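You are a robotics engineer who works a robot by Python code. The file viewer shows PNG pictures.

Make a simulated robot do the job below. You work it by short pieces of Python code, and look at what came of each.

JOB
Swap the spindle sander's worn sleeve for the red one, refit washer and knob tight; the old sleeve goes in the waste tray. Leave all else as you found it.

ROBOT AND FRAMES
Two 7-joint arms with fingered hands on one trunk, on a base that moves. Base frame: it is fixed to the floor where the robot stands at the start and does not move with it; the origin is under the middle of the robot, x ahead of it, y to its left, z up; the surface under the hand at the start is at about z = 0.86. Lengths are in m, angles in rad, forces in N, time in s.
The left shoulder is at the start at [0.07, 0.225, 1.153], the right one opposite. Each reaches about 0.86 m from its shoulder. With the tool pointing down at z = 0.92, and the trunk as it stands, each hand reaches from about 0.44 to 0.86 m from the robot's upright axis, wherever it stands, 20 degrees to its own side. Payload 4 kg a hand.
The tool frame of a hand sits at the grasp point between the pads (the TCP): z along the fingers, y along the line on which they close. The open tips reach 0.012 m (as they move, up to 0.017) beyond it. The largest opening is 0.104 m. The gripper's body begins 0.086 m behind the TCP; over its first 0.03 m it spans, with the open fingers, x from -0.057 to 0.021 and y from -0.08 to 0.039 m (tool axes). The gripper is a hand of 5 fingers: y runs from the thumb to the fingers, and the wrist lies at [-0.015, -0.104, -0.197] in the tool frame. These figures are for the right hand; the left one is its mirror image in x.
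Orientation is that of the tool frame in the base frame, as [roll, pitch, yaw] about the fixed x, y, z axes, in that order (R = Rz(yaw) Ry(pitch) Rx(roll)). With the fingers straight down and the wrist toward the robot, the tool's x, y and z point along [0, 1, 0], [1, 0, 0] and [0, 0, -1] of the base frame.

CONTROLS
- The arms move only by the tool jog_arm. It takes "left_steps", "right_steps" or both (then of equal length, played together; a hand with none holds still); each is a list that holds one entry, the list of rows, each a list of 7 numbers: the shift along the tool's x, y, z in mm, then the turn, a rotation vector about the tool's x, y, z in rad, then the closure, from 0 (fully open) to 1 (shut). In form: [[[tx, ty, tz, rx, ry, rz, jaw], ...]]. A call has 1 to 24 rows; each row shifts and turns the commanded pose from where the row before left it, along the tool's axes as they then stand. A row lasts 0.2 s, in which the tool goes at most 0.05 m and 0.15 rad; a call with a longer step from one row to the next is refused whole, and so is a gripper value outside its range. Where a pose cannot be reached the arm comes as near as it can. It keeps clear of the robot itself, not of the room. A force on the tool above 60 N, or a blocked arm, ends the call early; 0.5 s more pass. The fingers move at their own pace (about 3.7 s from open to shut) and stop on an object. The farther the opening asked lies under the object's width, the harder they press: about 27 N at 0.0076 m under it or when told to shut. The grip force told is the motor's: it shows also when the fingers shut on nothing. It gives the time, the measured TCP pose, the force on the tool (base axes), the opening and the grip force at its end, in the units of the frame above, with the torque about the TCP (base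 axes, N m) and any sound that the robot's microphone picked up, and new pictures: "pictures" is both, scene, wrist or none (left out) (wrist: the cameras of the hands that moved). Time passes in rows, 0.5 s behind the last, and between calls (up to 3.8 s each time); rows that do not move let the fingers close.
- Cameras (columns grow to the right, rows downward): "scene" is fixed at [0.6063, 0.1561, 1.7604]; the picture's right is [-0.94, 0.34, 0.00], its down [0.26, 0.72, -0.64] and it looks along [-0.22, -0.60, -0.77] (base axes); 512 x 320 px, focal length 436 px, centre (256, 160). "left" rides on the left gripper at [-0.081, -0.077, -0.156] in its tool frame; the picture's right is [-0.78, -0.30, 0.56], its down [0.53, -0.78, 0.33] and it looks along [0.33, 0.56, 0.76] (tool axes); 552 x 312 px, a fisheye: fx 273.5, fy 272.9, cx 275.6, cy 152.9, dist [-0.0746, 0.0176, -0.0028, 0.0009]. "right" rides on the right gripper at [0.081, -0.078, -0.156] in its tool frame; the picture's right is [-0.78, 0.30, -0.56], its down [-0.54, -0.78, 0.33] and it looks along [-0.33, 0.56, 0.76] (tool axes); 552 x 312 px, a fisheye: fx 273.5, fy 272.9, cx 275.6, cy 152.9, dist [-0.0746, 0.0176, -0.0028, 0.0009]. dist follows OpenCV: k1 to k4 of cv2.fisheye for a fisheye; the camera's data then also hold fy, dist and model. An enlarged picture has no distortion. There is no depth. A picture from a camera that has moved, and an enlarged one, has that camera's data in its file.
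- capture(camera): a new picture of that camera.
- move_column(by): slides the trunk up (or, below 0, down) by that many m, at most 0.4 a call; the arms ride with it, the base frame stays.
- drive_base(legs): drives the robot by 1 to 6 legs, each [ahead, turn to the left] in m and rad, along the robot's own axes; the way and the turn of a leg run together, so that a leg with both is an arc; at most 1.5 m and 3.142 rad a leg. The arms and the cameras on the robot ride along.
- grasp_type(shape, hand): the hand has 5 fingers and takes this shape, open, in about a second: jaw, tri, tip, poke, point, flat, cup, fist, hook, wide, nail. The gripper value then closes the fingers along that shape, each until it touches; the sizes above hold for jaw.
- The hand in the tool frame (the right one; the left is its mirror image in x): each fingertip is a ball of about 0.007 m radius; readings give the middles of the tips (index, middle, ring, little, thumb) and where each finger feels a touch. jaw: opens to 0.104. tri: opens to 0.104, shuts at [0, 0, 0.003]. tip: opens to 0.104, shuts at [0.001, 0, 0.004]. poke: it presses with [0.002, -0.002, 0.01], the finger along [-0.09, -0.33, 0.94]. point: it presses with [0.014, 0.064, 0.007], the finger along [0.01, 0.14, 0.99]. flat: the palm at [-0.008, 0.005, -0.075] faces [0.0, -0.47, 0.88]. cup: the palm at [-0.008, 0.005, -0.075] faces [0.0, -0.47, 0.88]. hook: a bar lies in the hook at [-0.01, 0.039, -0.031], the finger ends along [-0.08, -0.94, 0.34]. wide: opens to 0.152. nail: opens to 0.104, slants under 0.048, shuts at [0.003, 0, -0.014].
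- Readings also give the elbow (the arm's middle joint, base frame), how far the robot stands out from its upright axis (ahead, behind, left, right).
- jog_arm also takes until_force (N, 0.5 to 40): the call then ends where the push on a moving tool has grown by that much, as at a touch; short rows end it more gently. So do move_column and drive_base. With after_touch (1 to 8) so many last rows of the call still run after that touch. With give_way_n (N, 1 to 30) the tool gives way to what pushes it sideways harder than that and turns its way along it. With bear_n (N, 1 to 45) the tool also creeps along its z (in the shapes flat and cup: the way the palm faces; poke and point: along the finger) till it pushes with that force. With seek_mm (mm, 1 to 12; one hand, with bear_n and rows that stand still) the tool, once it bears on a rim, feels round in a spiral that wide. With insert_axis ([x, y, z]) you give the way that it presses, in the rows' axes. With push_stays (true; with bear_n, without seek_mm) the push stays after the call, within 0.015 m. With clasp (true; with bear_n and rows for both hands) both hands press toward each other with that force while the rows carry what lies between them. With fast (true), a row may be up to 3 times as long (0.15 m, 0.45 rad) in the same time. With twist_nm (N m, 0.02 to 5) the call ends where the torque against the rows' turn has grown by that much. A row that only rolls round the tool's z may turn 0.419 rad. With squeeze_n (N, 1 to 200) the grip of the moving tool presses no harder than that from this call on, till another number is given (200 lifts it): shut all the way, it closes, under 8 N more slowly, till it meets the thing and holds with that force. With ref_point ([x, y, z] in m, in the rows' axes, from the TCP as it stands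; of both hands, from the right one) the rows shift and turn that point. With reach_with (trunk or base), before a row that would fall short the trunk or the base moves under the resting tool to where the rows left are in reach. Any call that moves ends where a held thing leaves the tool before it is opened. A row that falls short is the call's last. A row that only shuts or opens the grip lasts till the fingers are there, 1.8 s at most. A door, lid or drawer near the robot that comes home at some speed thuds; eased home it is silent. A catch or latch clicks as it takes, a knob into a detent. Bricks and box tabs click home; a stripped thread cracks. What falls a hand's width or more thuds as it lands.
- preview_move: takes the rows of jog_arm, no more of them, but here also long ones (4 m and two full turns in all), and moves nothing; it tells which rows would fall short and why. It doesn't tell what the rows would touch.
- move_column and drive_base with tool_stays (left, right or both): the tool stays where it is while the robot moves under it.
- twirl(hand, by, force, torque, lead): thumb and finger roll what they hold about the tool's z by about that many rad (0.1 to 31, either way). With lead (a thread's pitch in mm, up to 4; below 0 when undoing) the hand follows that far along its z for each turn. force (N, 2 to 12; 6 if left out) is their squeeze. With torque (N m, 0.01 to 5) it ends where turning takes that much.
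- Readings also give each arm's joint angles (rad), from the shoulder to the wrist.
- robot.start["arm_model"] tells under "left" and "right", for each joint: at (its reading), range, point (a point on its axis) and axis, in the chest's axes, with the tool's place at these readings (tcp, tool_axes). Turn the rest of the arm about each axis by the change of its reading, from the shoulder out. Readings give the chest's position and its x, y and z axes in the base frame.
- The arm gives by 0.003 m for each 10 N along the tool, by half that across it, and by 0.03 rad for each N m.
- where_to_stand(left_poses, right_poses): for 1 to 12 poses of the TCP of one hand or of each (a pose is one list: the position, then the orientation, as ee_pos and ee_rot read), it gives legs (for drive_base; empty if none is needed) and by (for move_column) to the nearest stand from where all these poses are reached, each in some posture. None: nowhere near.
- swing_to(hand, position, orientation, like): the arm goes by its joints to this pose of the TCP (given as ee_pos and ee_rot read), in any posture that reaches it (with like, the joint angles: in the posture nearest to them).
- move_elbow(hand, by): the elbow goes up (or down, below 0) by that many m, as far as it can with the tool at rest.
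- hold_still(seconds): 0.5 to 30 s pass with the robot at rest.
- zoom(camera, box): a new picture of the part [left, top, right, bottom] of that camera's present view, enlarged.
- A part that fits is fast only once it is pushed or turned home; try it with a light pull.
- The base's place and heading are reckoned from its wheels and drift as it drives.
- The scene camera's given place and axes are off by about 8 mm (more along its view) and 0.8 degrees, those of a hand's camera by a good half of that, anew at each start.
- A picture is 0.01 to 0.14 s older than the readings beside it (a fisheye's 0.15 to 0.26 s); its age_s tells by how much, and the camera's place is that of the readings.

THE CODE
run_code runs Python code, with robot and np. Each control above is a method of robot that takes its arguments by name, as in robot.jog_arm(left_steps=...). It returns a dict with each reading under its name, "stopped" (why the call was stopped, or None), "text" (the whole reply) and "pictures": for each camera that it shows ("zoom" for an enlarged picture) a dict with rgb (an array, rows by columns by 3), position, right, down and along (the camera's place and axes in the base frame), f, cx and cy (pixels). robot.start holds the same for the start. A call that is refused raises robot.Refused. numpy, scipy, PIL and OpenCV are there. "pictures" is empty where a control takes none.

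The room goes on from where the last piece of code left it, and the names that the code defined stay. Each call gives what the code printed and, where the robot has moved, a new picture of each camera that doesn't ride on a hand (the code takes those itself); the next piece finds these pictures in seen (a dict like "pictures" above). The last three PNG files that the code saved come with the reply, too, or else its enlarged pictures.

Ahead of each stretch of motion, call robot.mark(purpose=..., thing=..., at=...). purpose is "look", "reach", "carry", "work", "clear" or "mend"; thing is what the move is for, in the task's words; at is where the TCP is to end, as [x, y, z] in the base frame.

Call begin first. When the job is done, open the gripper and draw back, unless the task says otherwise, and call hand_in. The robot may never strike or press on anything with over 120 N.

Request:
begin()

```text
The code runs in /workdir/runs/start0.
t: 0.0
left_ee_pos: [0.607, -0.0308, 1.1701]
left_ee_rot: [3.141, -0.001, 1.57]
left_wrist_force: [0.2, 0.3, -0.8]
left_ft_torque: [-0.01, 0.03, 0.04]
left_gripper_width: 0.1036
left_finger_force: 0.0
left_shape: jaw
left_fingertips: [[-0.0057, 0.0585, 0.0031], [0.0111, 0.0591, 0.0043], [0.0284, 0.0601, 0.0004], [0.0429, 0.0568, -0.019], [-0.0001, -0.0585, 0.0027]]
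left_joint angles: [1.934, 0.143, -1.419, 1.274, -1.869, 1.59, -2.037]
left_elbow: [0.3759, 0.2524, 1.2732]
right_ee_pos: [0.3946, -0.4688, 1.1808]
right_ee_rot: [3.141, 0.0, 1.571]
right_wrist_force: [-0.1, -0.2, 0.2]
right_ft_torque: [-0.02, -0.04, 0.03]
right_gripper_width: 0.1034
right_finger_force: 0.1
right_shape: jaw
right_fingertips: [[0.0059, 0.0576, 0.0029], [-0.0112, 0.0593, 0.0037], [-0.0281, 0.0593, 0.0003], [-0.0427, 0.057, -0.0186], [-0.0005, -0.0592, 0.0023]]
right_joint angles: [0.674, 1.995, -0.223, 1.89, 1.93, -1.269, 0.209]
right_elbow: [0.0016, -0.5285, 1.2699]
trunk travel left (down, up): [-0.648, 0.292]
robot x, y, heading: [0.0002, -0.0003, 0.0]
stands out: [0.682, 0.27, 0.322, 0.598]
chest position: [0.0011, 0.0004, 1.1534]
chest axes: [[1.0, 0.0, -0.0002], [0.0, 1.0, 0.0002], [0.0002, -0.0002, 1.0]]
at 0 s; pictures: scene
```

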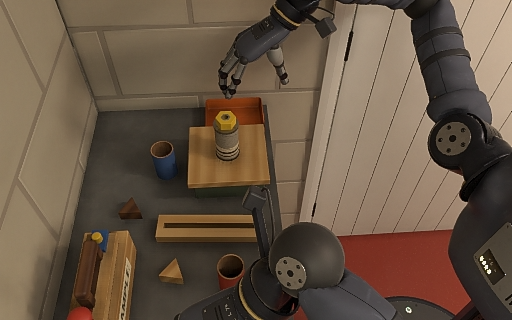

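```python
from PIL import Image
import cv2
print(robot.start.keys())
print(robot.start['arm_model'])
def save(p,name,scale=1):
    im=Image.fromarray(p['rgb'])
    if scale!=1: im=im.resize((int(im.width*scale),int(im.height*scale)),Image.LANCZOS)
    im.save(name)
s=robot.capture(camera='scene'); 
print({k:v for k,v in s['pictures']['scene'].items() if k!='rgb'})
save(s['pictures']['scene'],'scene.png',2.5)
l=robot.capture(camera='left'); save(l['pictures']['left'],'l.png',2)
r=robot.capture(camera='right'); save(r['pictures']['right'],'r.png',2)
print({k:v for k,v in l['pictures']['left'].items() if k!='rgb'})
print({k:v for k,v in r['pictures']['right'].items() if k!='rgb'})
```

```text
dict_keys(['stopped', 'text', 't', 'left_ee_pos', 'left_ee_rot', 'left_wrist_force', 'left_ft_torque', 'left_gripper_width', 'left_finger_force', 'left_shape', 'left_fingertips', 'left_joint angles', 'left_elbow', 'right_ee_pos', 'right_ee_rot', 'right_wrist_force', 'right_ft_torque', 'right_gripper_width', 'right_finger_force', 'right_shape', 'right_fingertips', 'right_joint angles', 'right_elbow', 'trunk travel left (down, up)', 'robot x, y, heading', 'stands out', 'chest position', 'chest axes', 'pictures', 'arm_model'])
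{'left': {'at': [1.93417, 0.14347, -1.41948, 1.27322, -1.86977, 1.59069, -2.0361], 'range': [[-1.15192, 2.96706], [-0.40143, 2.56563], [-2.56563, 2.56563], [0.03491, 2.51327], [-2.86234, 2.86234], [-2.00713, 2.00713], [-3.00197, 3.00197]], 'point': [[0.0698, 0.1552, 0.0], [0.0698, 0.2252, 0.0], [0.1614, 0.2394, 0.0349], [0.3766, 0.2529, 0.12], [0.4282, 0.1727, 0.154], [0.5012, -0.0156, 0.2143], [0.5343, -0.0156, 0.1704]], 'axis': [[0.0, -1.0, 0.0002], [-0.3556, 0.0002, 0.9346], [-0.925, -0.1431, -0.352], [0.3717, -0.1494, -0.9162], [-0.3462, 0.8934, -0.2862], [0.7137, 0.4488, 0.5378], [-0.6019, 0.0002, 0.7986]], 'slides': [False, False, False, False, False, False, False], 'tcp': [0.6057, -0.0307, 0.0171], 'tool_axes': [[0.0, 1.0, -0.0003], [1.0, 0.0, 0.0001], [0.0001, -0.0003, -1.0]]}, 'right': {'at': [0.67282, 1.99526, -0.2241, 1.89089, 1.93051, -1.26955, 0.21031], 'range': [[-1.15192, 2.96706], [-0.40143, 2.56563], [-2.56563, 2.56563], [0.03491, 2.51327], [-2.86234, 2.86234], [-2.00713, 2.00713], [-3.00197, 3.00197]], 'point': [[0.0698, -0.1548, 0.0001], [0.0698, -0.2248, 0.0001], [0.0444, -0.315, 0.032], [0.0029, -0.5273, 0.1154], [0.0953, -0.5254, 0.1566], [0.2901, -0.4832, 0.2252], [0.3232, -0.4832, 0.1813]], 'axis': [[0.0, -1.0, 0.0002], [-0.7819, -0.0001, -0.6234], [-0.2567, -0.9112, 0.3222], [-0.38, 0.4016, 0.8332], [0.9243, 0.1999, 0.3252], [0.1674, -0.9779, 0.1253], [0.6019, 0.0007, -0.7986]], 'slides': [False, False, False, False, False, False, False], 'tcp': [0.3946, -0.4681, 0.028], 'tool_axes': [[-0.0007, 1.0, 0.0003], [1.0, 0.0007, 0.0001], [0.0001, 0.0003, -1.0]]}}
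{'position': array([0.6063, 0.1561, 1.7604]), 'right': array([-0.9389,  0.3441,  0.    ]), 'down': array([ 0.2642,  0.7207, -0.6409]), 'along': array([-0.2206, -0.6018, -0.7676]), 'f': 435.5, 'cx': 256.0, 'cy': 160.0, 'age_s': 0.027}
{'position': array([ 0.5283, -0.112 ,  1.3259]), 'right': array([-0.2965, -0.7764, -0.5562]), 'down': array([-0.7768,  0.5348, -0.3323]), 'along': array([ 0.5555,  0.3335, -0.7617]), 'f': 273.5, 'cx': 275.6, 'cy': 152.9, 'fy': 272.9, 'dist': array([-0.0746,  0.0176, -0.0028,  0.0009]), 'model': 'fisheye', 'age_s': 0.196}
{'position': array([ 0.3179, -0.3872,  1.3367]), 'right': array([ 0.2965, -0.7764,  0.5562]), 'down': array([-0.7762, -0.5352, -0.3333]), 'along': array([ 0.5564, -0.3329, -0.7614]), 'f': 273.5, 'cx': 275.6, 'cy': 152.9, 'fy': 272.9, 'dist': array([-0.0746,  0.0176, -0.0028,  0.0009]), 'model': 'fisheye', 'age_s': 0.204}
at 0 s; pictures: scene.png, l.png, r.png
```

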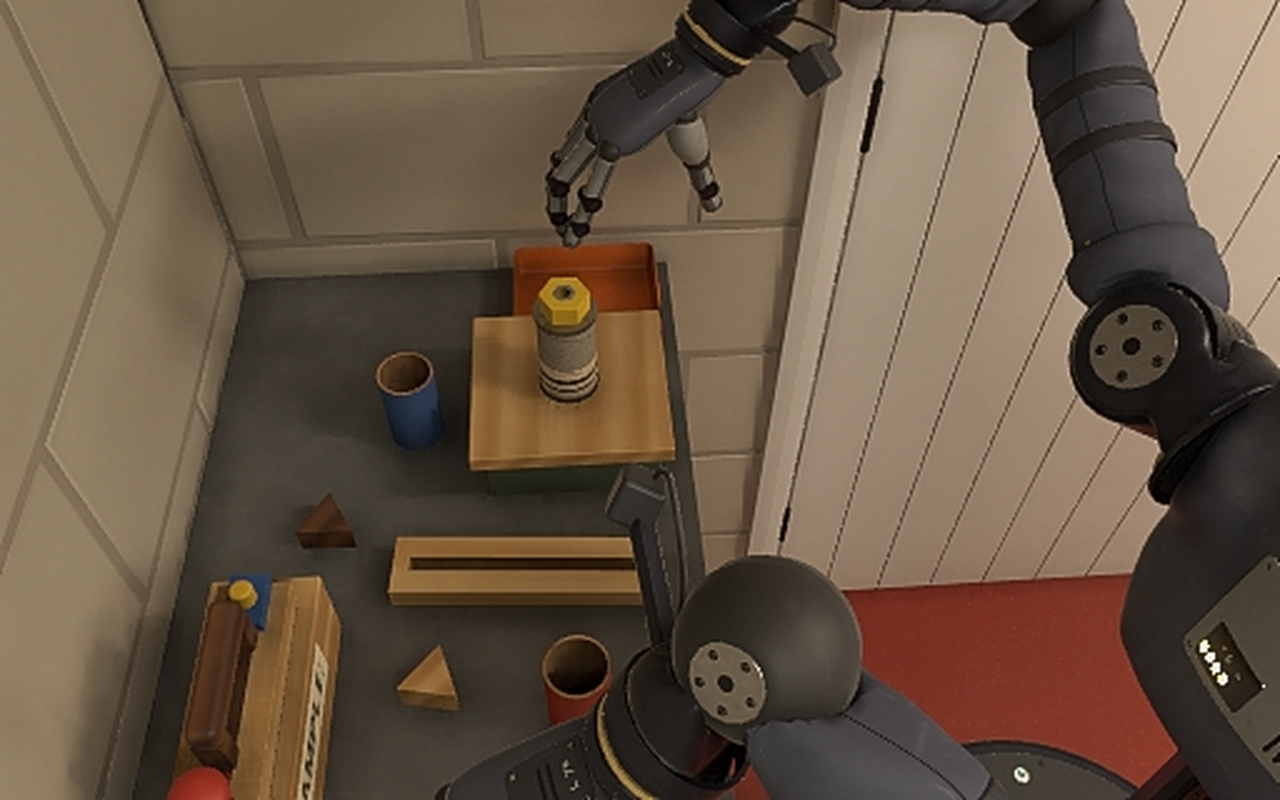

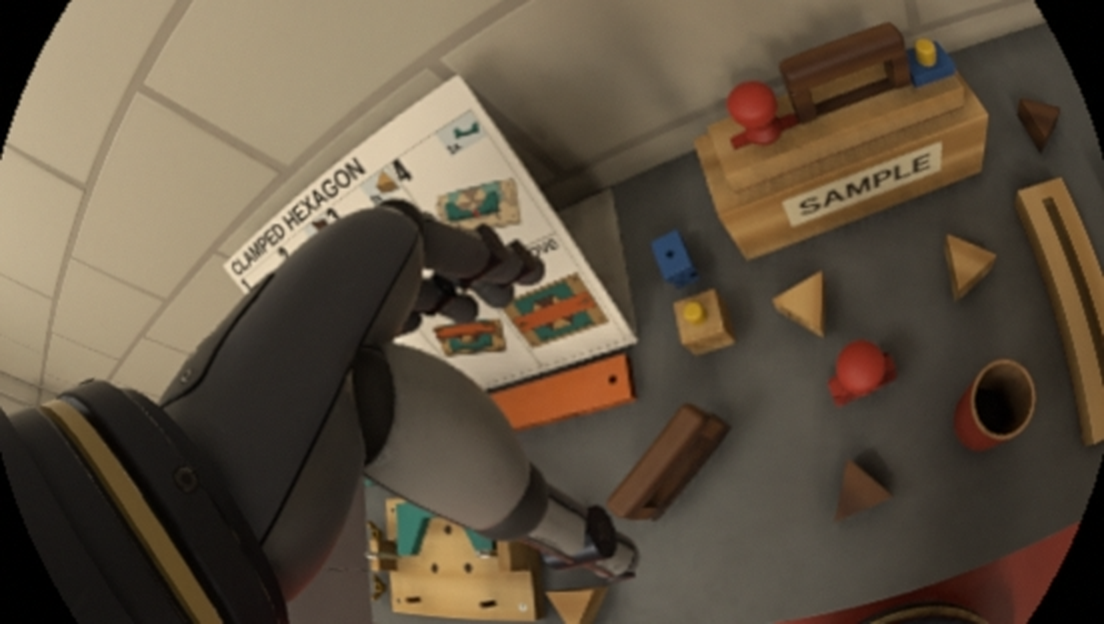

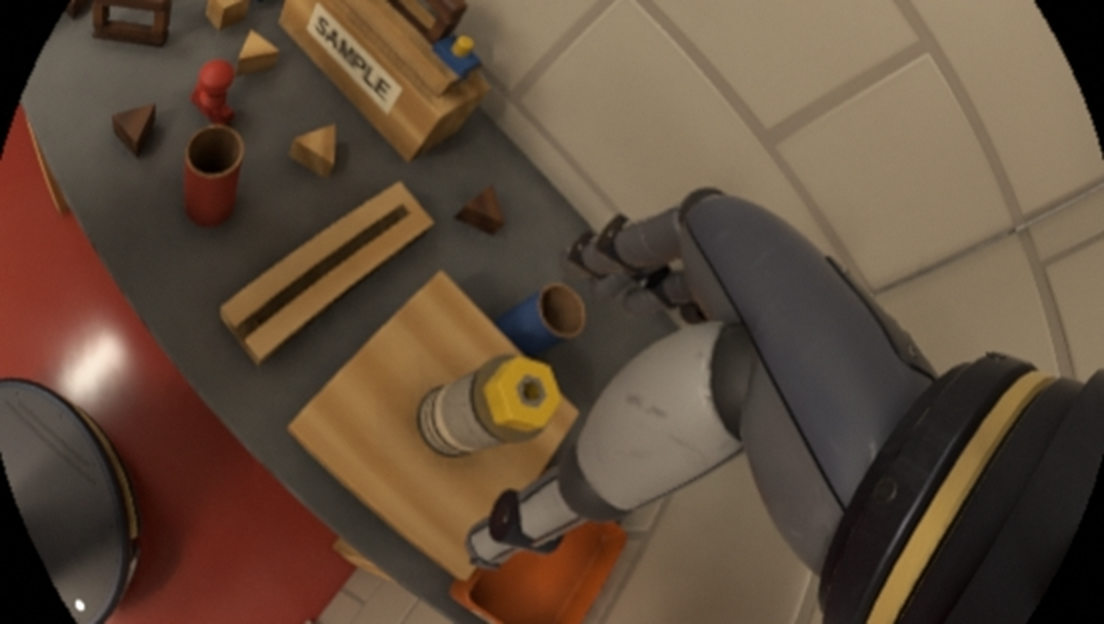

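```python
def zoom(cam,box,name,scale=1):
    z=robot.zoom(camera=cam,box=box); p=z['pictures']['zoom']; save(p,name,scale)
    print(name,p['rgb'].shape,{k:v for k,v in p.items() if k!='rgb'}); return p
S0=s['pictures']['scene'];L0=l['pictures']['left'];R0=r['pictures']['right']
z1=zoom('scene',[180,90,280,200],'z1.png')
z2=zoom('right',[190,150,310,250],'z2.png')
z3=zoom('scene',[200,105,255,165],'z3.png')
```

```text
z1.png (320, 512, 3) {'position': array([0.6063, 0.1561, 1.7604]), 'right': array([-0.9389,  0.3441,  0.    ]), 'down': array([ 0.2642,  0.7207, -0.6409]), 'along': array([-0.2206, -0.6018, -0.7676]), 'f': 1266.8, 'cx': 331.6, 'cy': 203.6, 'age_s': 0.027}
z2.png (552, 552, 3) {'position': array([ 0.3179, -0.3872,  1.3367]), 'right': array([ 0.2965, -0.7764,  0.5562]), 'down': array([-0.7762, -0.5352, -0.3333]), 'along': array([ 0.5564, -0.3329, -0.7614]), 'f': 1152.6, 'cx': 397.7, 'cy': 56.0, 'age_s': 0.204}
z3.png (320, 512, 3) {'position': array([0.6063, 0.1561, 1.7604]), 'right': array([-0.9389,  0.3441,  0.    ]), 'down': array([ 0.2642,  0.7207, -0.6409]), 'along': array([-0.2206, -0.6018, -0.7676]), 'f': 2322.5, 'cx': 408.0, 'cy': 293.3, 'age_s': 0.027}
at 0 s; pictures: z1.png, z2.png, z3.png
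```

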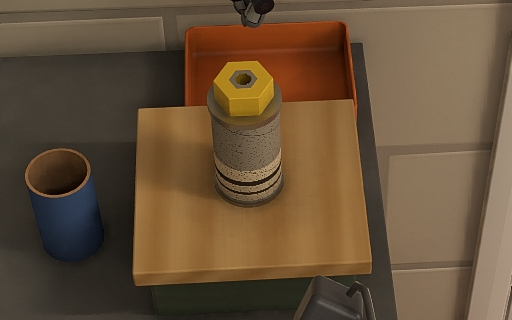

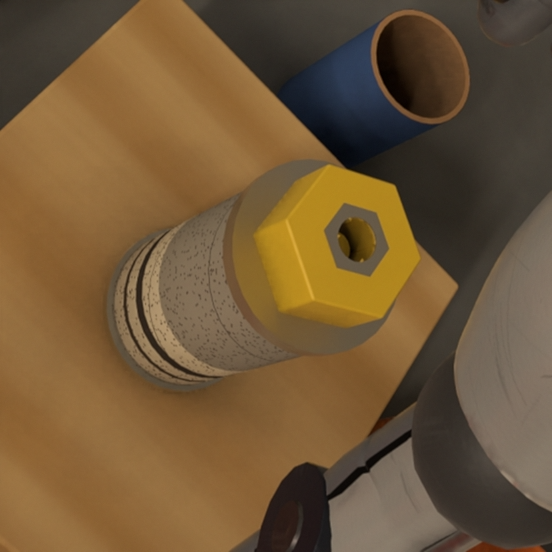

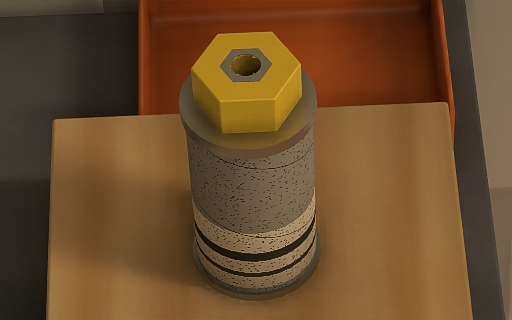

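```python
from scipy.spatial.transform import Rotation as Rot
def ray(p,u,v):
    if p.get('model')=='fisheye':
        K=np.array([[p['f'],0,p['cx']],[0,p['fy'],p['cy']],[0,0,1]])
        x,y=cv2.fisheye.undistortPoints(np.array([[[u,v]]],float),K,np.array(p['dist'],float))[0,0]
    else:
        x=(u-p['cx'])/p['f'];y=(v-p['cy'])/p.get('fy',p['f'])
    d=x*np.array(p['right'])+y*np.array(p['down'])+np.array(p['along'])
    return np.array(p['position']),d/np.linalg.norm(d)
def proj(p,X):
    d=np.array(X)-p['position']; c=np.array([d@p['right'],d@p['down'],d@p['along']])
    if p.get('model')=='fisheye':
        K=np.array([[p['f'],0,p['cx']],[0,p['fy'],p['cy']],[0,0,1]])
        return cv2.fisheye.distortPoints(np.array([[[c[0]/c[2],c[1]/c[2]]]]),K,np.array(p['dist'],float))[0,0]
    return np.array([p['cx']+p['f']*c[0]/c[2],p['cy']+p.get('fy',p['f'])*c[1]/c[2]])
def tri(*obs):
    A=np.zeros((3,3));b=np.zeros(3);rs=[]
    for p,u,v in obs:
        o,d=ray(p,u,v);M=np.eye(3)-np.outer(d,d);A+=M;b+=M@o;rs.append((o,M))
    X=np.linalg.solve(A,b)
    return X,[round(float(np.linalg.norm(M@(X-o))),4) for o,M in rs]
def onz(p,u,v,z):
    o,d=ray(p,u,v);return o+d*(z-o[2])/d[2]
np.set_printoptions(precision=4,suppress=True)
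print('knob top',tri((z3,246,64.5),(z2,357,240)))
print('blue top',tri((z1,58.5,172),(z2,420,66)))
print('table corner',tri((z1,138,109),(z2,459,287)))
print('table corner',tri((z1,133,273),(R0,442/2,271/2)))
print('table corner',tri((z1,371,262),(R0,290/2,428/2)))
print('red top',tri((S0,576/2.5,665/2.5),(R0,214/2,150/2),(L0,1002/2,398/2)))
print('red top',tri((S0,576/2.5,665/2.5),(R0,214/2,150/2)))
print('red top',tri((R0,214/2,150/2),(L0,1002/2,398/2)))
z4=zoom('right',[70,45,150,125],'z4.png')
z5=zoom('scene',[200,240,265,300],'z5.png')
z6=zoom('left',[460,160,540,240],'z6.png')
```

```text
knob top (array([ 0.4369, -0.4972,  1.1006]), [0.0006, 0.0006])
blue top (array([ 0.5794, -0.5547,  0.9859]), [0.0035, 0.0035])
table corner (array([ 0.5016, -0.6001,  0.9884]), [0.0027, 0.0027])
table corner (array([ 0.5488, -0.4464,  0.976 ]), [0.0002, 0.0002])
table corner (array([ 0.3761, -0.3992,  0.973 ]), [0.0061, 0.0061])
red top (array([ 0.5261, -0.2269,  0.9652]), [0.0069, 0.0033, 0.0062])
red top (array([ 0.5225, -0.2293,  0.9687]), [0.0037, 0.0037])
red top (array([ 0.5316, -0.2259,  0.9572]), [0.0008, 0.0008])
z4.png (552, 552, 3) {'position': array([ 0.3179, -0.3872,  1.3367]), 'right': array([ 0.2965, -0.7764,  0.5562]), 'down': array([-0.7762, -0.5352, -0.3333]), 'along': array([ 0.5564, -0.3329, -0.7614]), 'f': 928.7, 'cx': 1021.8, 'cy': 596.9, 'age_s': 0.204}
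z5.png (320, 512, 3) {'position': array([0.6063, 0.1561, 1.7604]), 'right': array([-0.9389,  0.3441,  0.    ]), 'down': array([ 0.2642,  0.7207, -0.6409]), 'along': array([-0.2206, -0.6018, -0.7676]), 'f': 2322.5, 'cx': 381.3, 'cy': -426.7, 'age_s': 0.027}
z6.png (552, 552, 3) {'position': array([ 0.5283, -0.112 ,  1.3259]), 'right': array([-0.2965, -0.7764, -0.5562]), 'down': array([-0.7768,  0.5348, -0.3323]), 'along': array([ 0.5555,  0.3335, -0.7617]), 'f': 559.3, 'cx': -468.2, 'cy': 98.5, 'age_s': 0.196}
at 0 s; pictures: z4.png, z5.png, z6.png
```

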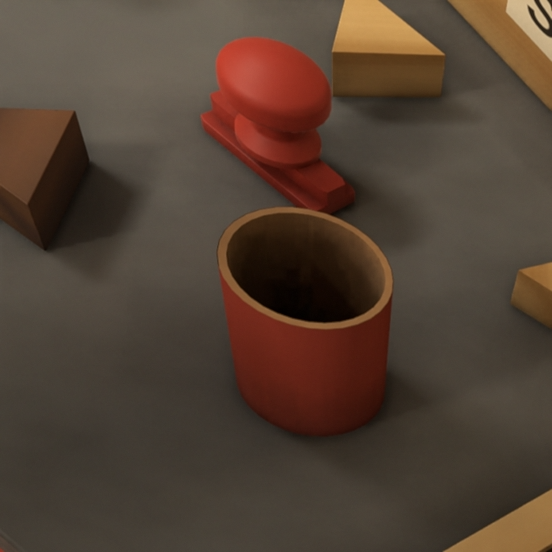

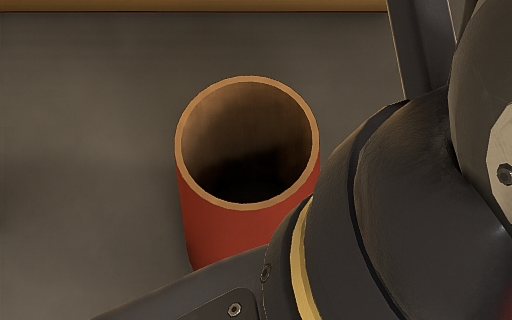

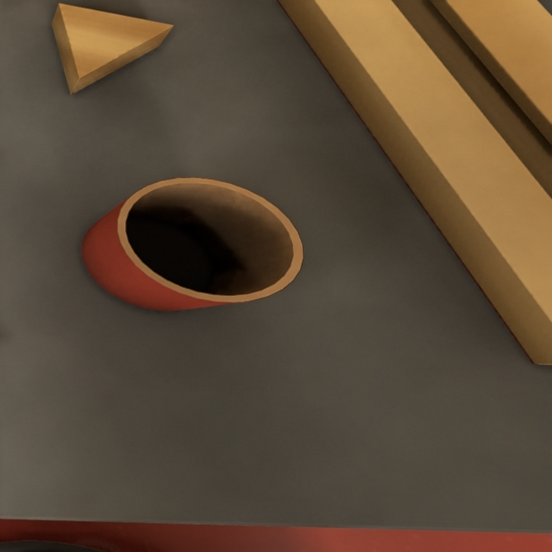

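```python
z7=zoom('right',[140,200,330,312],'z7.png',1.5)
z8=zoom('scene',[200,20,320,110],'z8.png',2)
z9=zoom('scene',[170,150,300,250],'z9.png',2)
```

```text
z7.png (552, 552, 3) {'position': array([ 0.3179, -0.3872,  1.3367]), 'right': array([ 0.2965, -0.7764,  0.5562]), 'down': array([-0.7762, -0.5352, -0.3333]), 'along': array([ 0.5564, -0.3329, -0.7614]), 'f': 612.5, 'cx': 406.7, 'cy': -17.4, 'age_s': 0.204}
z8.png (320, 512, 3) {'position': array([0.6063, 0.1561, 1.7604]), 'right': array([-0.9389,  0.3441,  0.    ]), 'down': array([ 0.2642,  0.7207, -0.6409]), 'along': array([-0.2206, -0.6018, -0.7676]), 'f': 1548.3, 'cx': 241.8, 'cy': 497.8, 'age_s': 0.027}
z9.png (320, 512, 3) {'position': array([0.6063, 0.1561, 1.7604]), 'right': array([-0.9389,  0.3441,  0.    ]), 'down': array([ 0.2642,  0.7207, -0.6409]), 'along': array([-0.2206, -0.6018, -0.7676]), 'f': 1393.5, 'cx': 323.2, 'cy': 32.0, 'age_s': 0.027}
at 0 s; pictures: z7.png, z8.png, z9.png
```

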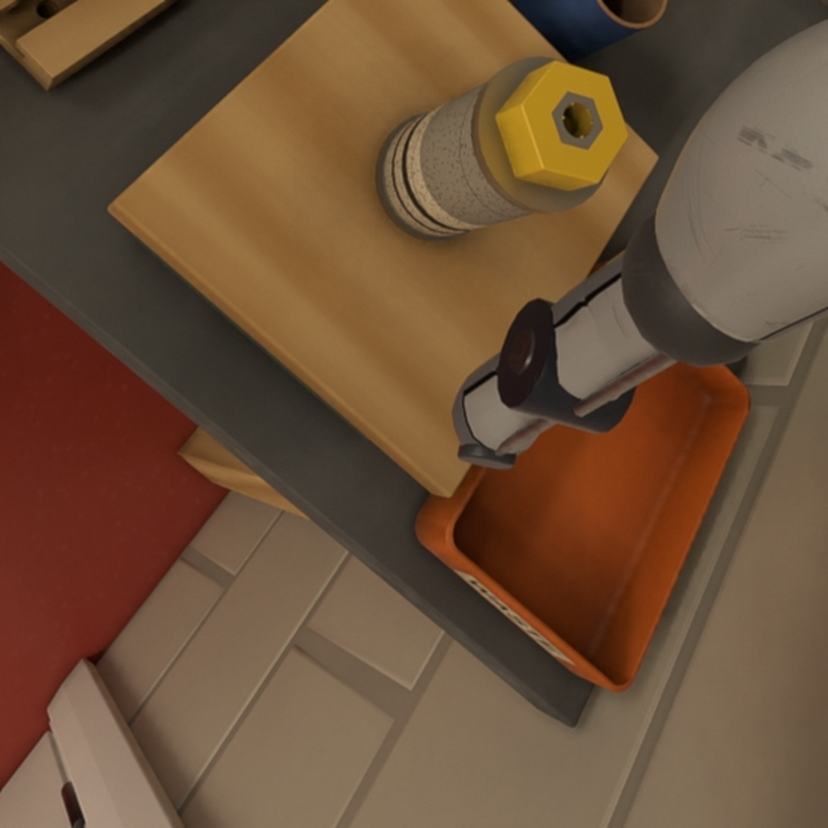

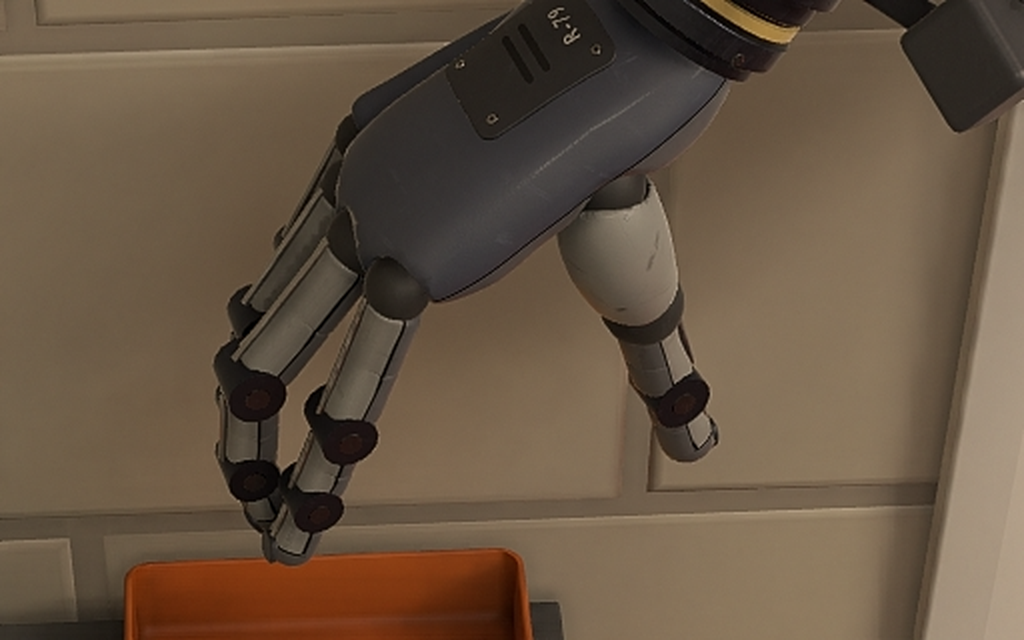

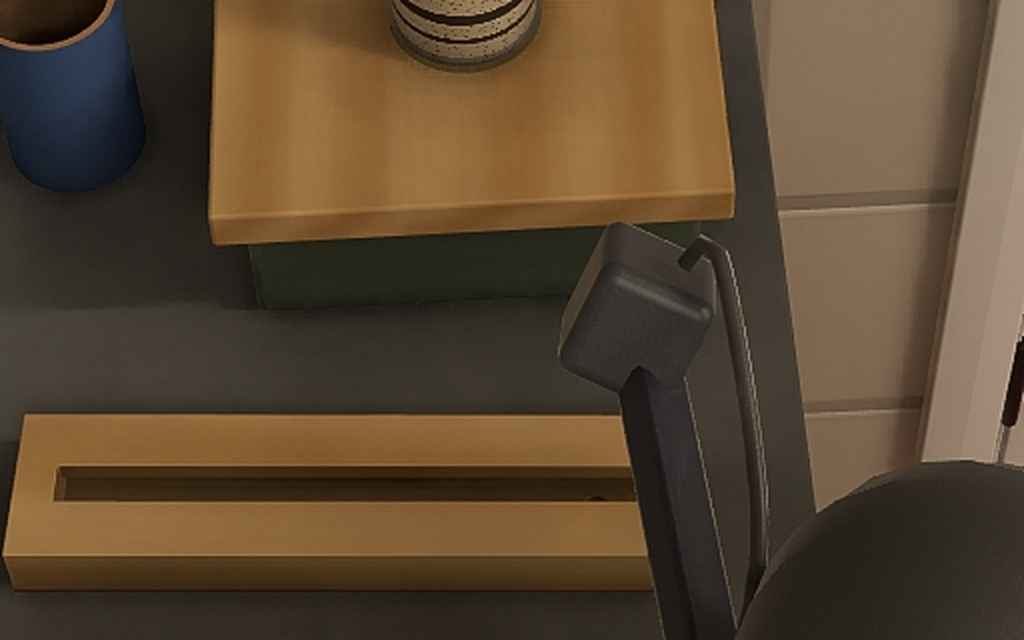

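```python
z10=zoom('right',[215,280,275,312],'z10.png',1.5)
z11=zoom('right',[100,70,230,200],'z11.png',2)
z12=zoom('scene',[100,170,230,300],'z12.png',2)
```

```text
z10.png (552, 552, 3) {'position': array([ 0.3179, -0.3872,  1.3367]), 'right': array([ 0.2965, -0.7764,  0.5562]), 'down': array([-0.7762, -0.5352, -0.3333]), 'along': array([ 0.5564, -0.3329, -0.7614]), 'f': 2059.2, 'cx': 551.8, 'cy': -970.1, 'age_s': 0.204}
z11.png (552, 552, 3) {'position': array([ 0.3179, -0.3872,  1.3367]), 'right': array([ 0.2965, -0.7764,  0.5562]), 'down': array([-0.7762, -0.5352, -0.3333]), 'along': array([ 0.5564, -0.3329, -0.7614]), 'f': 848.6, 'cx': 695.2, 'cy': 350.2, 'age_s': 0.204}
z12.png (320, 512, 3) {'position': array([0.6063, 0.1561, 1.7604]), 'right': array([-0.9389,  0.3441,  0.    ]), 'down': array([ 0.2642,  0.7207, -0.6409]), 'along': array([-0.2206, -0.6018, -0.7676]), 'f': 1071.9, 'cx': 480.0, 'cy': -24.6, 'age_s': 0.027}
at 0 s; pictures: z10.png, z11.png, z12.png
```

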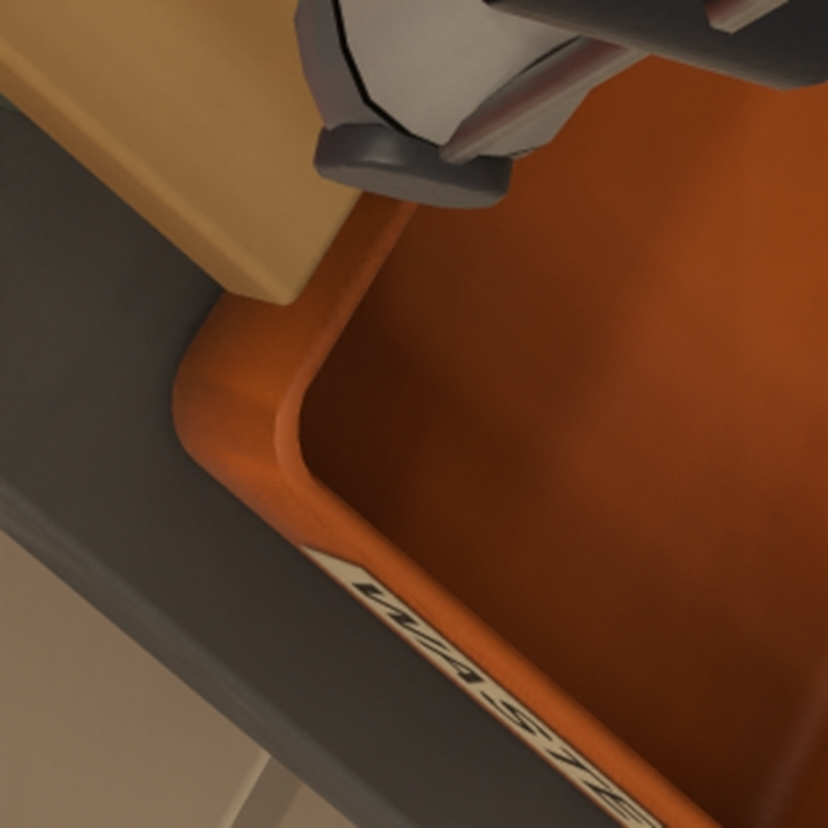

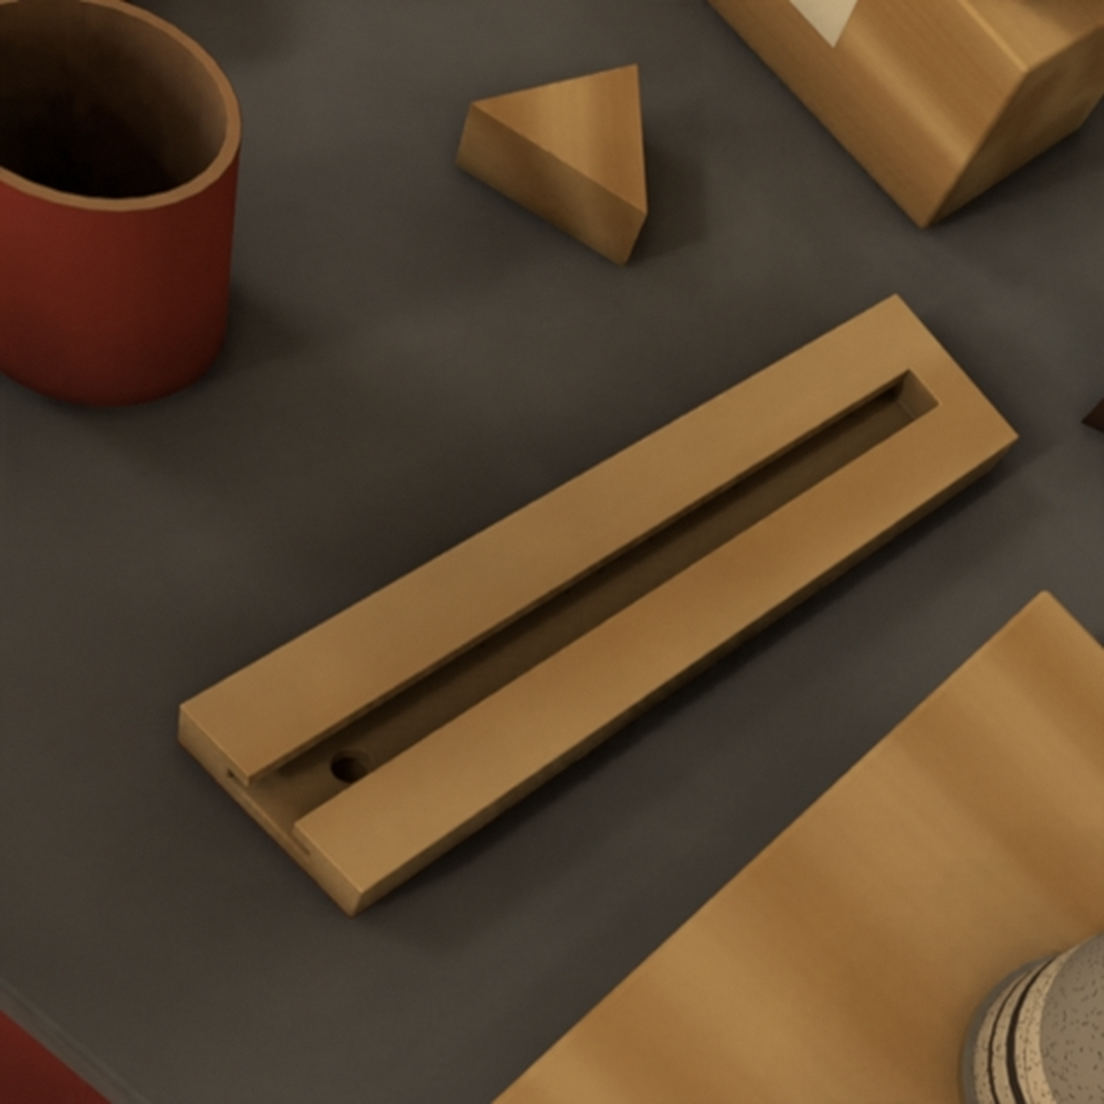

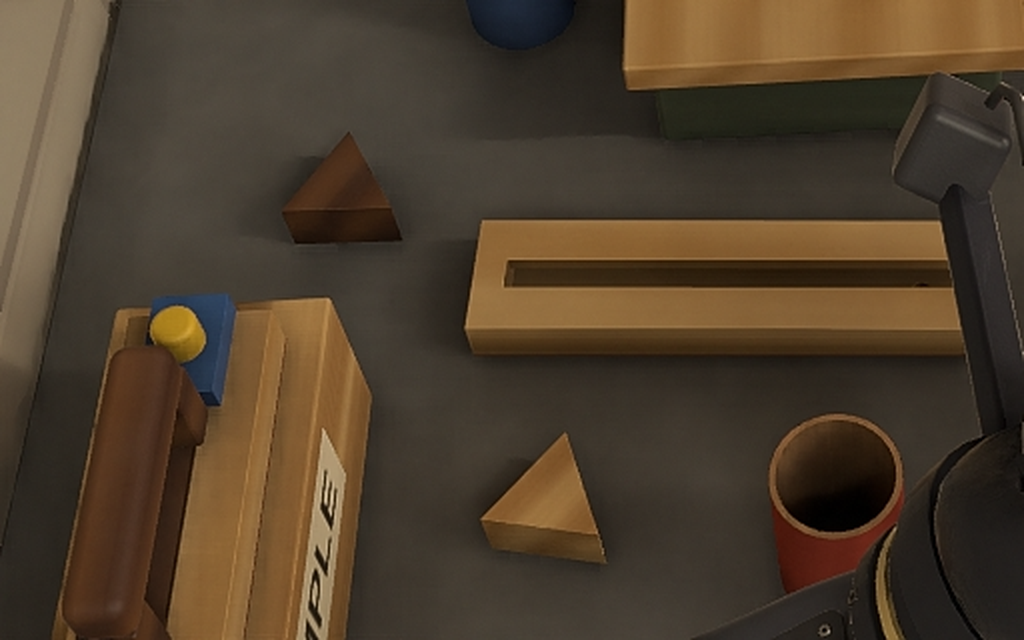

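```python
z13=zoom('left',[450,50,552,160],'z13.png',2)
z14=zoom('right',[210,60,300,150],'z14.png',2)
```

```text
z13.png (552, 552, 3) {'position': array([ 0.5283, -0.112 ,  1.3259]), 'right': array([-0.2965, -0.7764, -0.5562]), 'down': array([-0.7768,  0.5348, -0.3323]), 'along': array([ 0.5555,  0.3335, -0.7617]), 'f': 251.7, 'cx': 12.1, 'cy': 539.6, 'age_s': 0.196}
z14.png (552, 552, 3) {'position': array([ 0.3179, -0.3872,  1.3367]), 'right': array([ 0.2965, -0.7764,  0.5562]), 'down': array([-0.7762, -0.5352, -0.3333]), 'along': array([ 0.5564, -0.3329, -0.7614]), 'f': 1551.1, 'cx': 403.3, 'cy': 568.5, 'age_s': 0.204}
at 0 s; pictures: z13.png, z14.png
```

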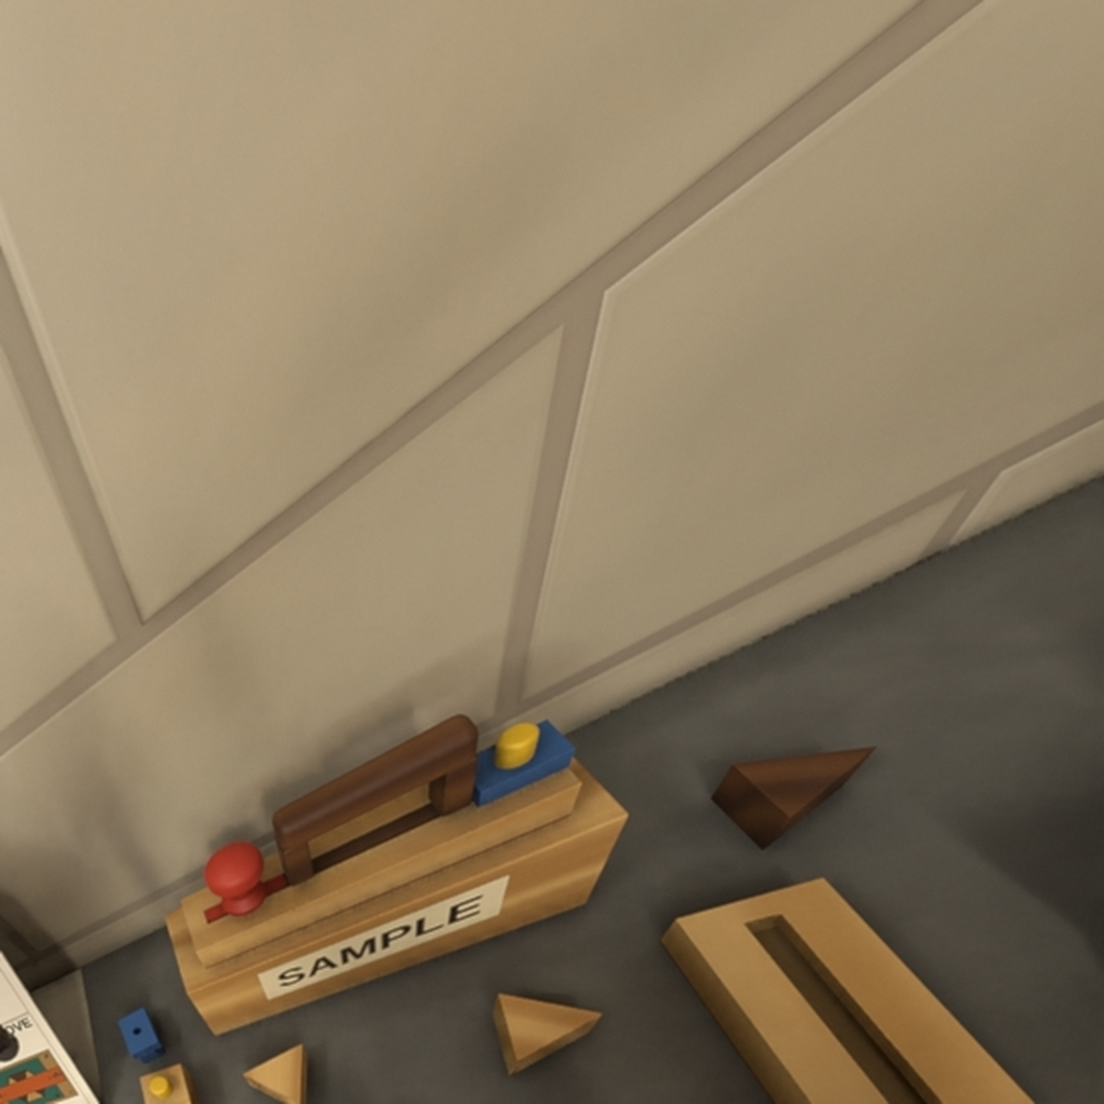

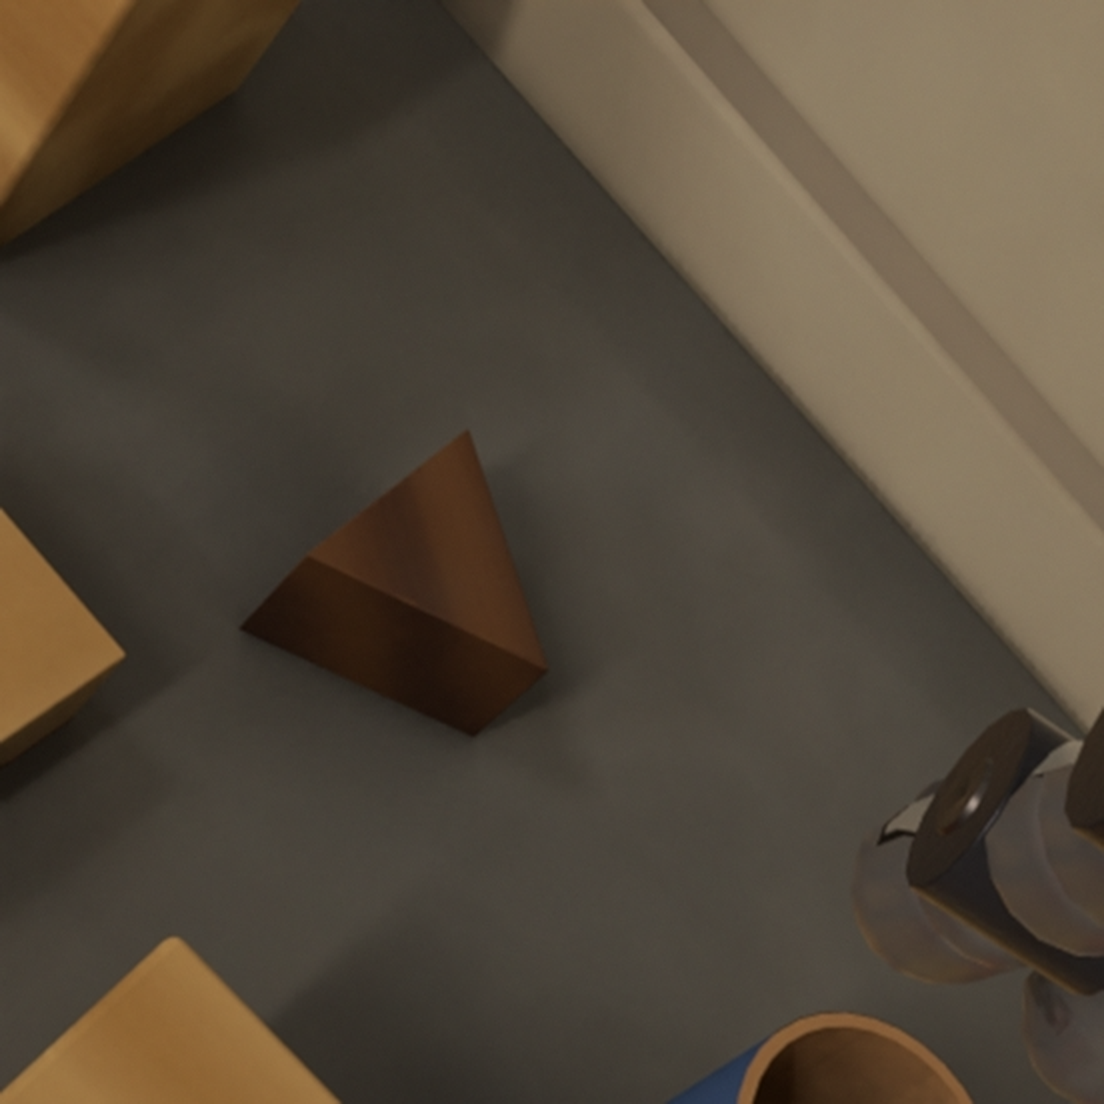

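```python
from scipy.optimize import least_squares
for p in [S0,z1,z3,z5,z8,z9,z12]: p['cam']='scene'
for p in [R0,z2,z4,z7,z10,z11,z14]: p['cam']='right'
for p in [L0,z6,z13]: p['cam']='left'
def h(p,u,v,s=2): return (p,(u+0.5)/s-0.5+0.0,(v+0.5)/s-0.5)
OBS={
'A':[h(z12,482,221),h(z11,1018,436),h(z13,823,879)],
'B':[h(z12,466,329),h(z11,896,294),h(z13,678,920)],
'C':[h(z12,508,261),h(z11,939,403),h(z13,779,915)],
'D':[h(z12,504,287),h(z11,909,370),h(z13,747,925)],
'E':[h(z12,566,432),h(z11,646,213),h(z13,601,1016),(z6,174,26)],
'F':[h(z12,482,519),h(z11,637,65),h(z13,499,994),(z6,59,3)],
'G':[h(z12,601,536),h(z11,472,104),h(z13,515,1062),(z6,78,80)],
'H':[h(z12,349,131),h(z14,547,669),h(z13,876,747)],
'I':[h(z12,283,211),h(z14,468,431),h(z13,733,767)],
'J':[h(z12,391,208),h(z14,309,556),h(z13,788,820)],
'Jb':[h(z12,401,240),h(z14,241,628),h(z13,763,848)],
'Gb':[h(z12,606,563),h(z11,457,161),(z6,73,95)],
'Kb':[h(z11,178,738),(z6,535,363)],
'knob':[(z3,246,64.5),(z2,357,240)],
'blue':[(z1,58.5,172),(z2,420,66)],
'red':[(z5,247.5,142.5),(z4,305,268),(z6,210,240.5)],
'T1':[(z3,52,119),(z2,459,287)],
'T2':[h(z9,208,218),h(z11,1045,590)],
'T3':[h(z9,735,191),h(z7,110,208,1.5)],
'T4':[(z3,448,102),h(z10,290,305,1.5)],
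}
def Rof(rot): return Rot.from_euler('xyz',rot).as_matrix()
st=robot.start
Rr=Rof(st['right_ee_rot']);Pr=np.array(st['right_ee_pos'])
tips=np.array(st['right_fingertips'])@Rr.T+Pr
KNOWN=[(tips[4],h(z8,685,437),0.002),(tips[0],h(z8,291,540),0.002),(tips[0],h(z14,930,900),0.002)]
for X,(p,u,v),_ in KNOWN: print(proj(p,X),u,v)
print(proj(z7,tips[4])*1.5)
CAL={c:np.zeros(6) for c in ['scene','right','left']}
def corr(p,cal=None):
    cal=CAL if cal is None else cal
    e=cal[p['cam']]
    M=np.array([p['right'],p['down'],p['along']]).T
    M2=M@Rot.from_rotvec(e[:3]).as_matrix()
    q={k:v for k,v in p.items()}
    q['position']=np.array(p['position'])+M@e[3:];q['right'],q['down'],q['along']=M2.T
    return q
LEVEL=[['A','B','C','D'],['E','F','G','H','I','J'],['Jb','Gb','Kb'],['T1','T2','T3','T4']]
def BA(verbose=True):
    names=list(OBS);X0=np.array([tri(*OBS[n])[0] for n in names])
    cams=['scene','right','left']
    def loc(p,u,v):
        o,d=ray(p,u,v);M=np.array([p['right'],p['down'],p['along']]).T
        return cams.index(p['cam']),o,M,np.linalg.solve(M,d)
    pre=[(i,)+loc(*ob) for i,n in enumerate(names) for ob in OBS[n]]
    prek=[(X,s)+loc(*ob) for X,ob,s in KNOWN]
    def f(x):
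        E=x[:18].reshape(3,6);P=x[18:].reshape(-1,3);res=[]
        Rs=[Rot.from_rotvec(e[:3]).as_matrix() for e in E]
        for i,c,o,M,dl in pre:
            oo=o+M@E[c,3:];d=M@Rs[c]@dl;w=P[i]-oo
            res+=list((w-d*(w@d)/(d@d))/0.0006)
        for X,s,c,o,M,dl in prek:
            oo=o+M@E[c,3:];d=M@Rs[c]@dl;w=X-oo
            res+=list((w-d*(w@d)/(d@d))/s)
        for g in LEVEL:
            zz=np.array([P[names.index(n),2] for n in g]);res+=list((zz-zz.mean())/0.0005)
        res+=list(E[0,:3]/0.01)+list(E[0,3:]/[0.006,0.006,0.012])
        for c in (1,2): res+=list(E[c,:3]/0.006)+list(E[c,3:]/[0.003,0.003,0.006])
        return np.array(res)
    sol=least_squares(f,np.r_[np.zeros(18),X0.ravel()],loss='soft_l1',x_scale=0.01)
    for i,c in enumerate(cams): CAL[c]=sol.x[6*i:6*i+6]
    P=dict(zip(names,sol.x[18:].reshape(-1,3)))
    cov=np.linalg.inv(sol.jac.T@sol.jac);sd=np.sqrt(np.diag(cov))[18:].reshape(-1,3)
    if verbose:
        print(CAL,sol.cost)
        for n,s_ in zip(names,sd): print(n,P[n],s_,tri(*[(corr(p),u,v) for p,u,v in OBS[n]])[1])
    return P
PT=BA()
```

```text
[310.4478 235.8813] 342.25 218.25
[117.8967 291.9007] 145.25 269.75
[475.5064 492.4993] 464.75 449.75
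[498.8495 458.4952]
{'scene': array([-0.0135, -0.004 , -0.0214, -0.0103, -0.0026,  0.011 ]), 'right': array([-0.0022,  0.0044, -0.0039, -0.0002,  0.0048, -0.0032]), 'left': array([ 0.0004,  0.0025,  0.0006, -0.0002,  0.0001,  0.0002])} 21.114418431280146
A [ 0.6417 -0.4336  0.8897] [0.0032 0.0028 0.0057] [0.0001, 0.0001, 0.0002]
B [ 0.6597 -0.3796  0.8897] [0.0034 0.0025 0.0057] [0.0003, 0.0002, 0.0003]
C [ 0.6347 -0.4081  0.8897] [0.0031 0.0026 0.0057] [0.0002, 0.0001, 0.0003]
D [ 0.6386 -0.3955  0.8896] [0.0032 0.0025 0.0057] [0.0005, 0.0002, 0.0007]
E [ 0.628  -0.3123  0.8936] [0.0031 0.0022 0.0057] [0.0004, 0.0003, 0.0009, 0.0003]
F [ 0.6709 -0.2847  0.8936] [0.0035 0.0022 0.0057] [0.0006, 0.0003, 0.0004, 0.0005]
G [ 0.6253 -0.2609  0.8934] [0.0031 0.0022 0.0057] [0.0012, 0.0008, 0.001, 0.0004]
H [ 0.6926 -0.5013  0.8937] [0.0038 0.0035 0.0057] [0.0002, 0.0004, 0.0003]
I [ 0.7286 -0.4661  0.8935] [0.0041 0.0033 0.0057] [0.0001, 0.0003, 0.0005]
J [ 0.6806 -0.4516  0.8934] [0.0036 0.0031 0.0057] [0.0003, 0.0004, 0.0005]
Jb [ 0.6814 -0.4521  0.8651] [0.0037 0.0031 0.006 ] [0.0002, 0.0009, 0.001]
Gb [ 0.6252 -0.2618  0.8652] [0.0032 0.0022 0.006 ] [0.0004, 0.0003, 0.0006]
Kb [ 0.4447 -0.3064  0.8651] [0.002  0.0021 0.006 ] [0.0002, 0.0002]
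knob [ 0.4484 -0.5163  1.0685] [0.0015 0.0029 0.0034] [0.0003, 0.0003]
blue [ 0.5963 -0.5714  0.9531] [0.0027 0.0038 0.0049] [0.0003, 0.0003]
red [ 0.5278 -0.2278  0.9522] [0.0022 0.0021 0.0049] [0.0006, 0.0003, 0.0006]
T1 [ 0.5167 -0.6272  0.9471] [0.0022 0.0044 0.0049] [0.0001, 0.0001]
T2 [ 0.5624 -0.4551  0.9472] [0.0024 0.0027 0.0048] [0.0003, 0.0003]
T3 [ 0.3797 -0.4068  0.9471] [0.0018 0.0022 0.0048] [0.0006, 0.0006]
T4 [ 0.3349 -0.5783  0.9472] [0.002  0.0039 0.0049] [0.0005, 0.0005]
at 0 s; pictures: none, as the robot has not moved
```

```python
zk=PT['knob'][2]
hexs=[(z3,[(218,34),(273,32),(301,64),(275,99),(219,101),(191,67)]),(z2,[(329,165),(396,186),(420,258),(381,318),(313,300),(285,226)])]
for p,pts in hexs:
    V=np.array([onz(corr(p),u,v,zk) for u,v in pts]);c=V.mean(0)
    print(c,np.linalg.norm(V-c,axis=1),np.degrees(np.arctan2((V-c)[:,1],(V-c)[:,0])))
def circ(c,r,n=90): 
    a=np.linspace(0,2*np.pi,n);return np.array(c)+np.c_[r*np.cos(a),r*np.sin(a),0*a]
def overlay(p,curves,name,s=2,cor=True):
    q=corr(p) if cor else p
    im=cv2.resize(p['rgb'],None,fx=s,fy=s,interpolation=cv2.INTER_CUBIC).copy()
    cols=[(0,255,0),(0,255,255),(255,0,255),(255,255,255),(255,0,0),(0,128,255)]
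    for i,C in enumerate(curves):
        for X in np.atleast_2d(C):
            u,v=(proj(q,X)+0.5)*s-0.5
            if abs(u)<5000 and abs(v)<5000: cv2.circle(im,(int(round(u)),int(round(v))),1,cols[i%6],-1)
    Image.fromarray(im).save(name)
cx,cy=PT['knob'][:2]
cur=[circ([cx,cy,zk],0.0232),circ([cx,cy,zk-0.022],0.0232),circ([cx,cy,zk-0.022],0.029),circ([cx,cy,zk-0.028],0.029),circ([cx,cy,0.95],0.027)]
overlay(z3,cur,'a.png');overlay(z2,cur,'b.png')
rx,ry,rz=PT['red']
overlay(z4,[circ([rx,ry,rz],0.0275),circ([rx,ry,rz],0.0245),circ([rx,ry,rz-0.09],0.0275)],'c.png')
for nm,ob in {'tray far-front':[h(z8,520,552),h(z7,625,690,1.5)],'tray far-back':[h(z8,128,567),h(z7,750,398,1.5)],'bench corner':[h(z8,560,603),h(z7,576,727,1.5)]}.items():
    print(nm,tri(*[(corr(p),u,v) for p,u,v in ob]))
```

```text
[ 0.4484 -0.5151  1.0685] [0.0224 0.0224 0.0226 0.0226 0.0225 0.0227] [ -74.8306 -136.4269  164.3222  104.767    44.1237  -16.809 ]
[ 0.448  -0.5161  1.0685] [0.0226 0.023  0.0222 0.0222 0.0222 0.0225] [  44.8717  -15.6935  -73.5516 -135.7231  164.9262  108.5188]
tray far-front (array([ 0.2929, -0.7151,  0.9077]), [0.0013, 0.0013])
tray far-back (array([ 0.4411, -0.761 ,  0.9006]), [0.0007, 0.0007])
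bench corner (array([ 0.2705, -0.7257,  0.8631]), [0.001, 0.001])
at 0 s; pictures: a.png, b.png, c.png
```

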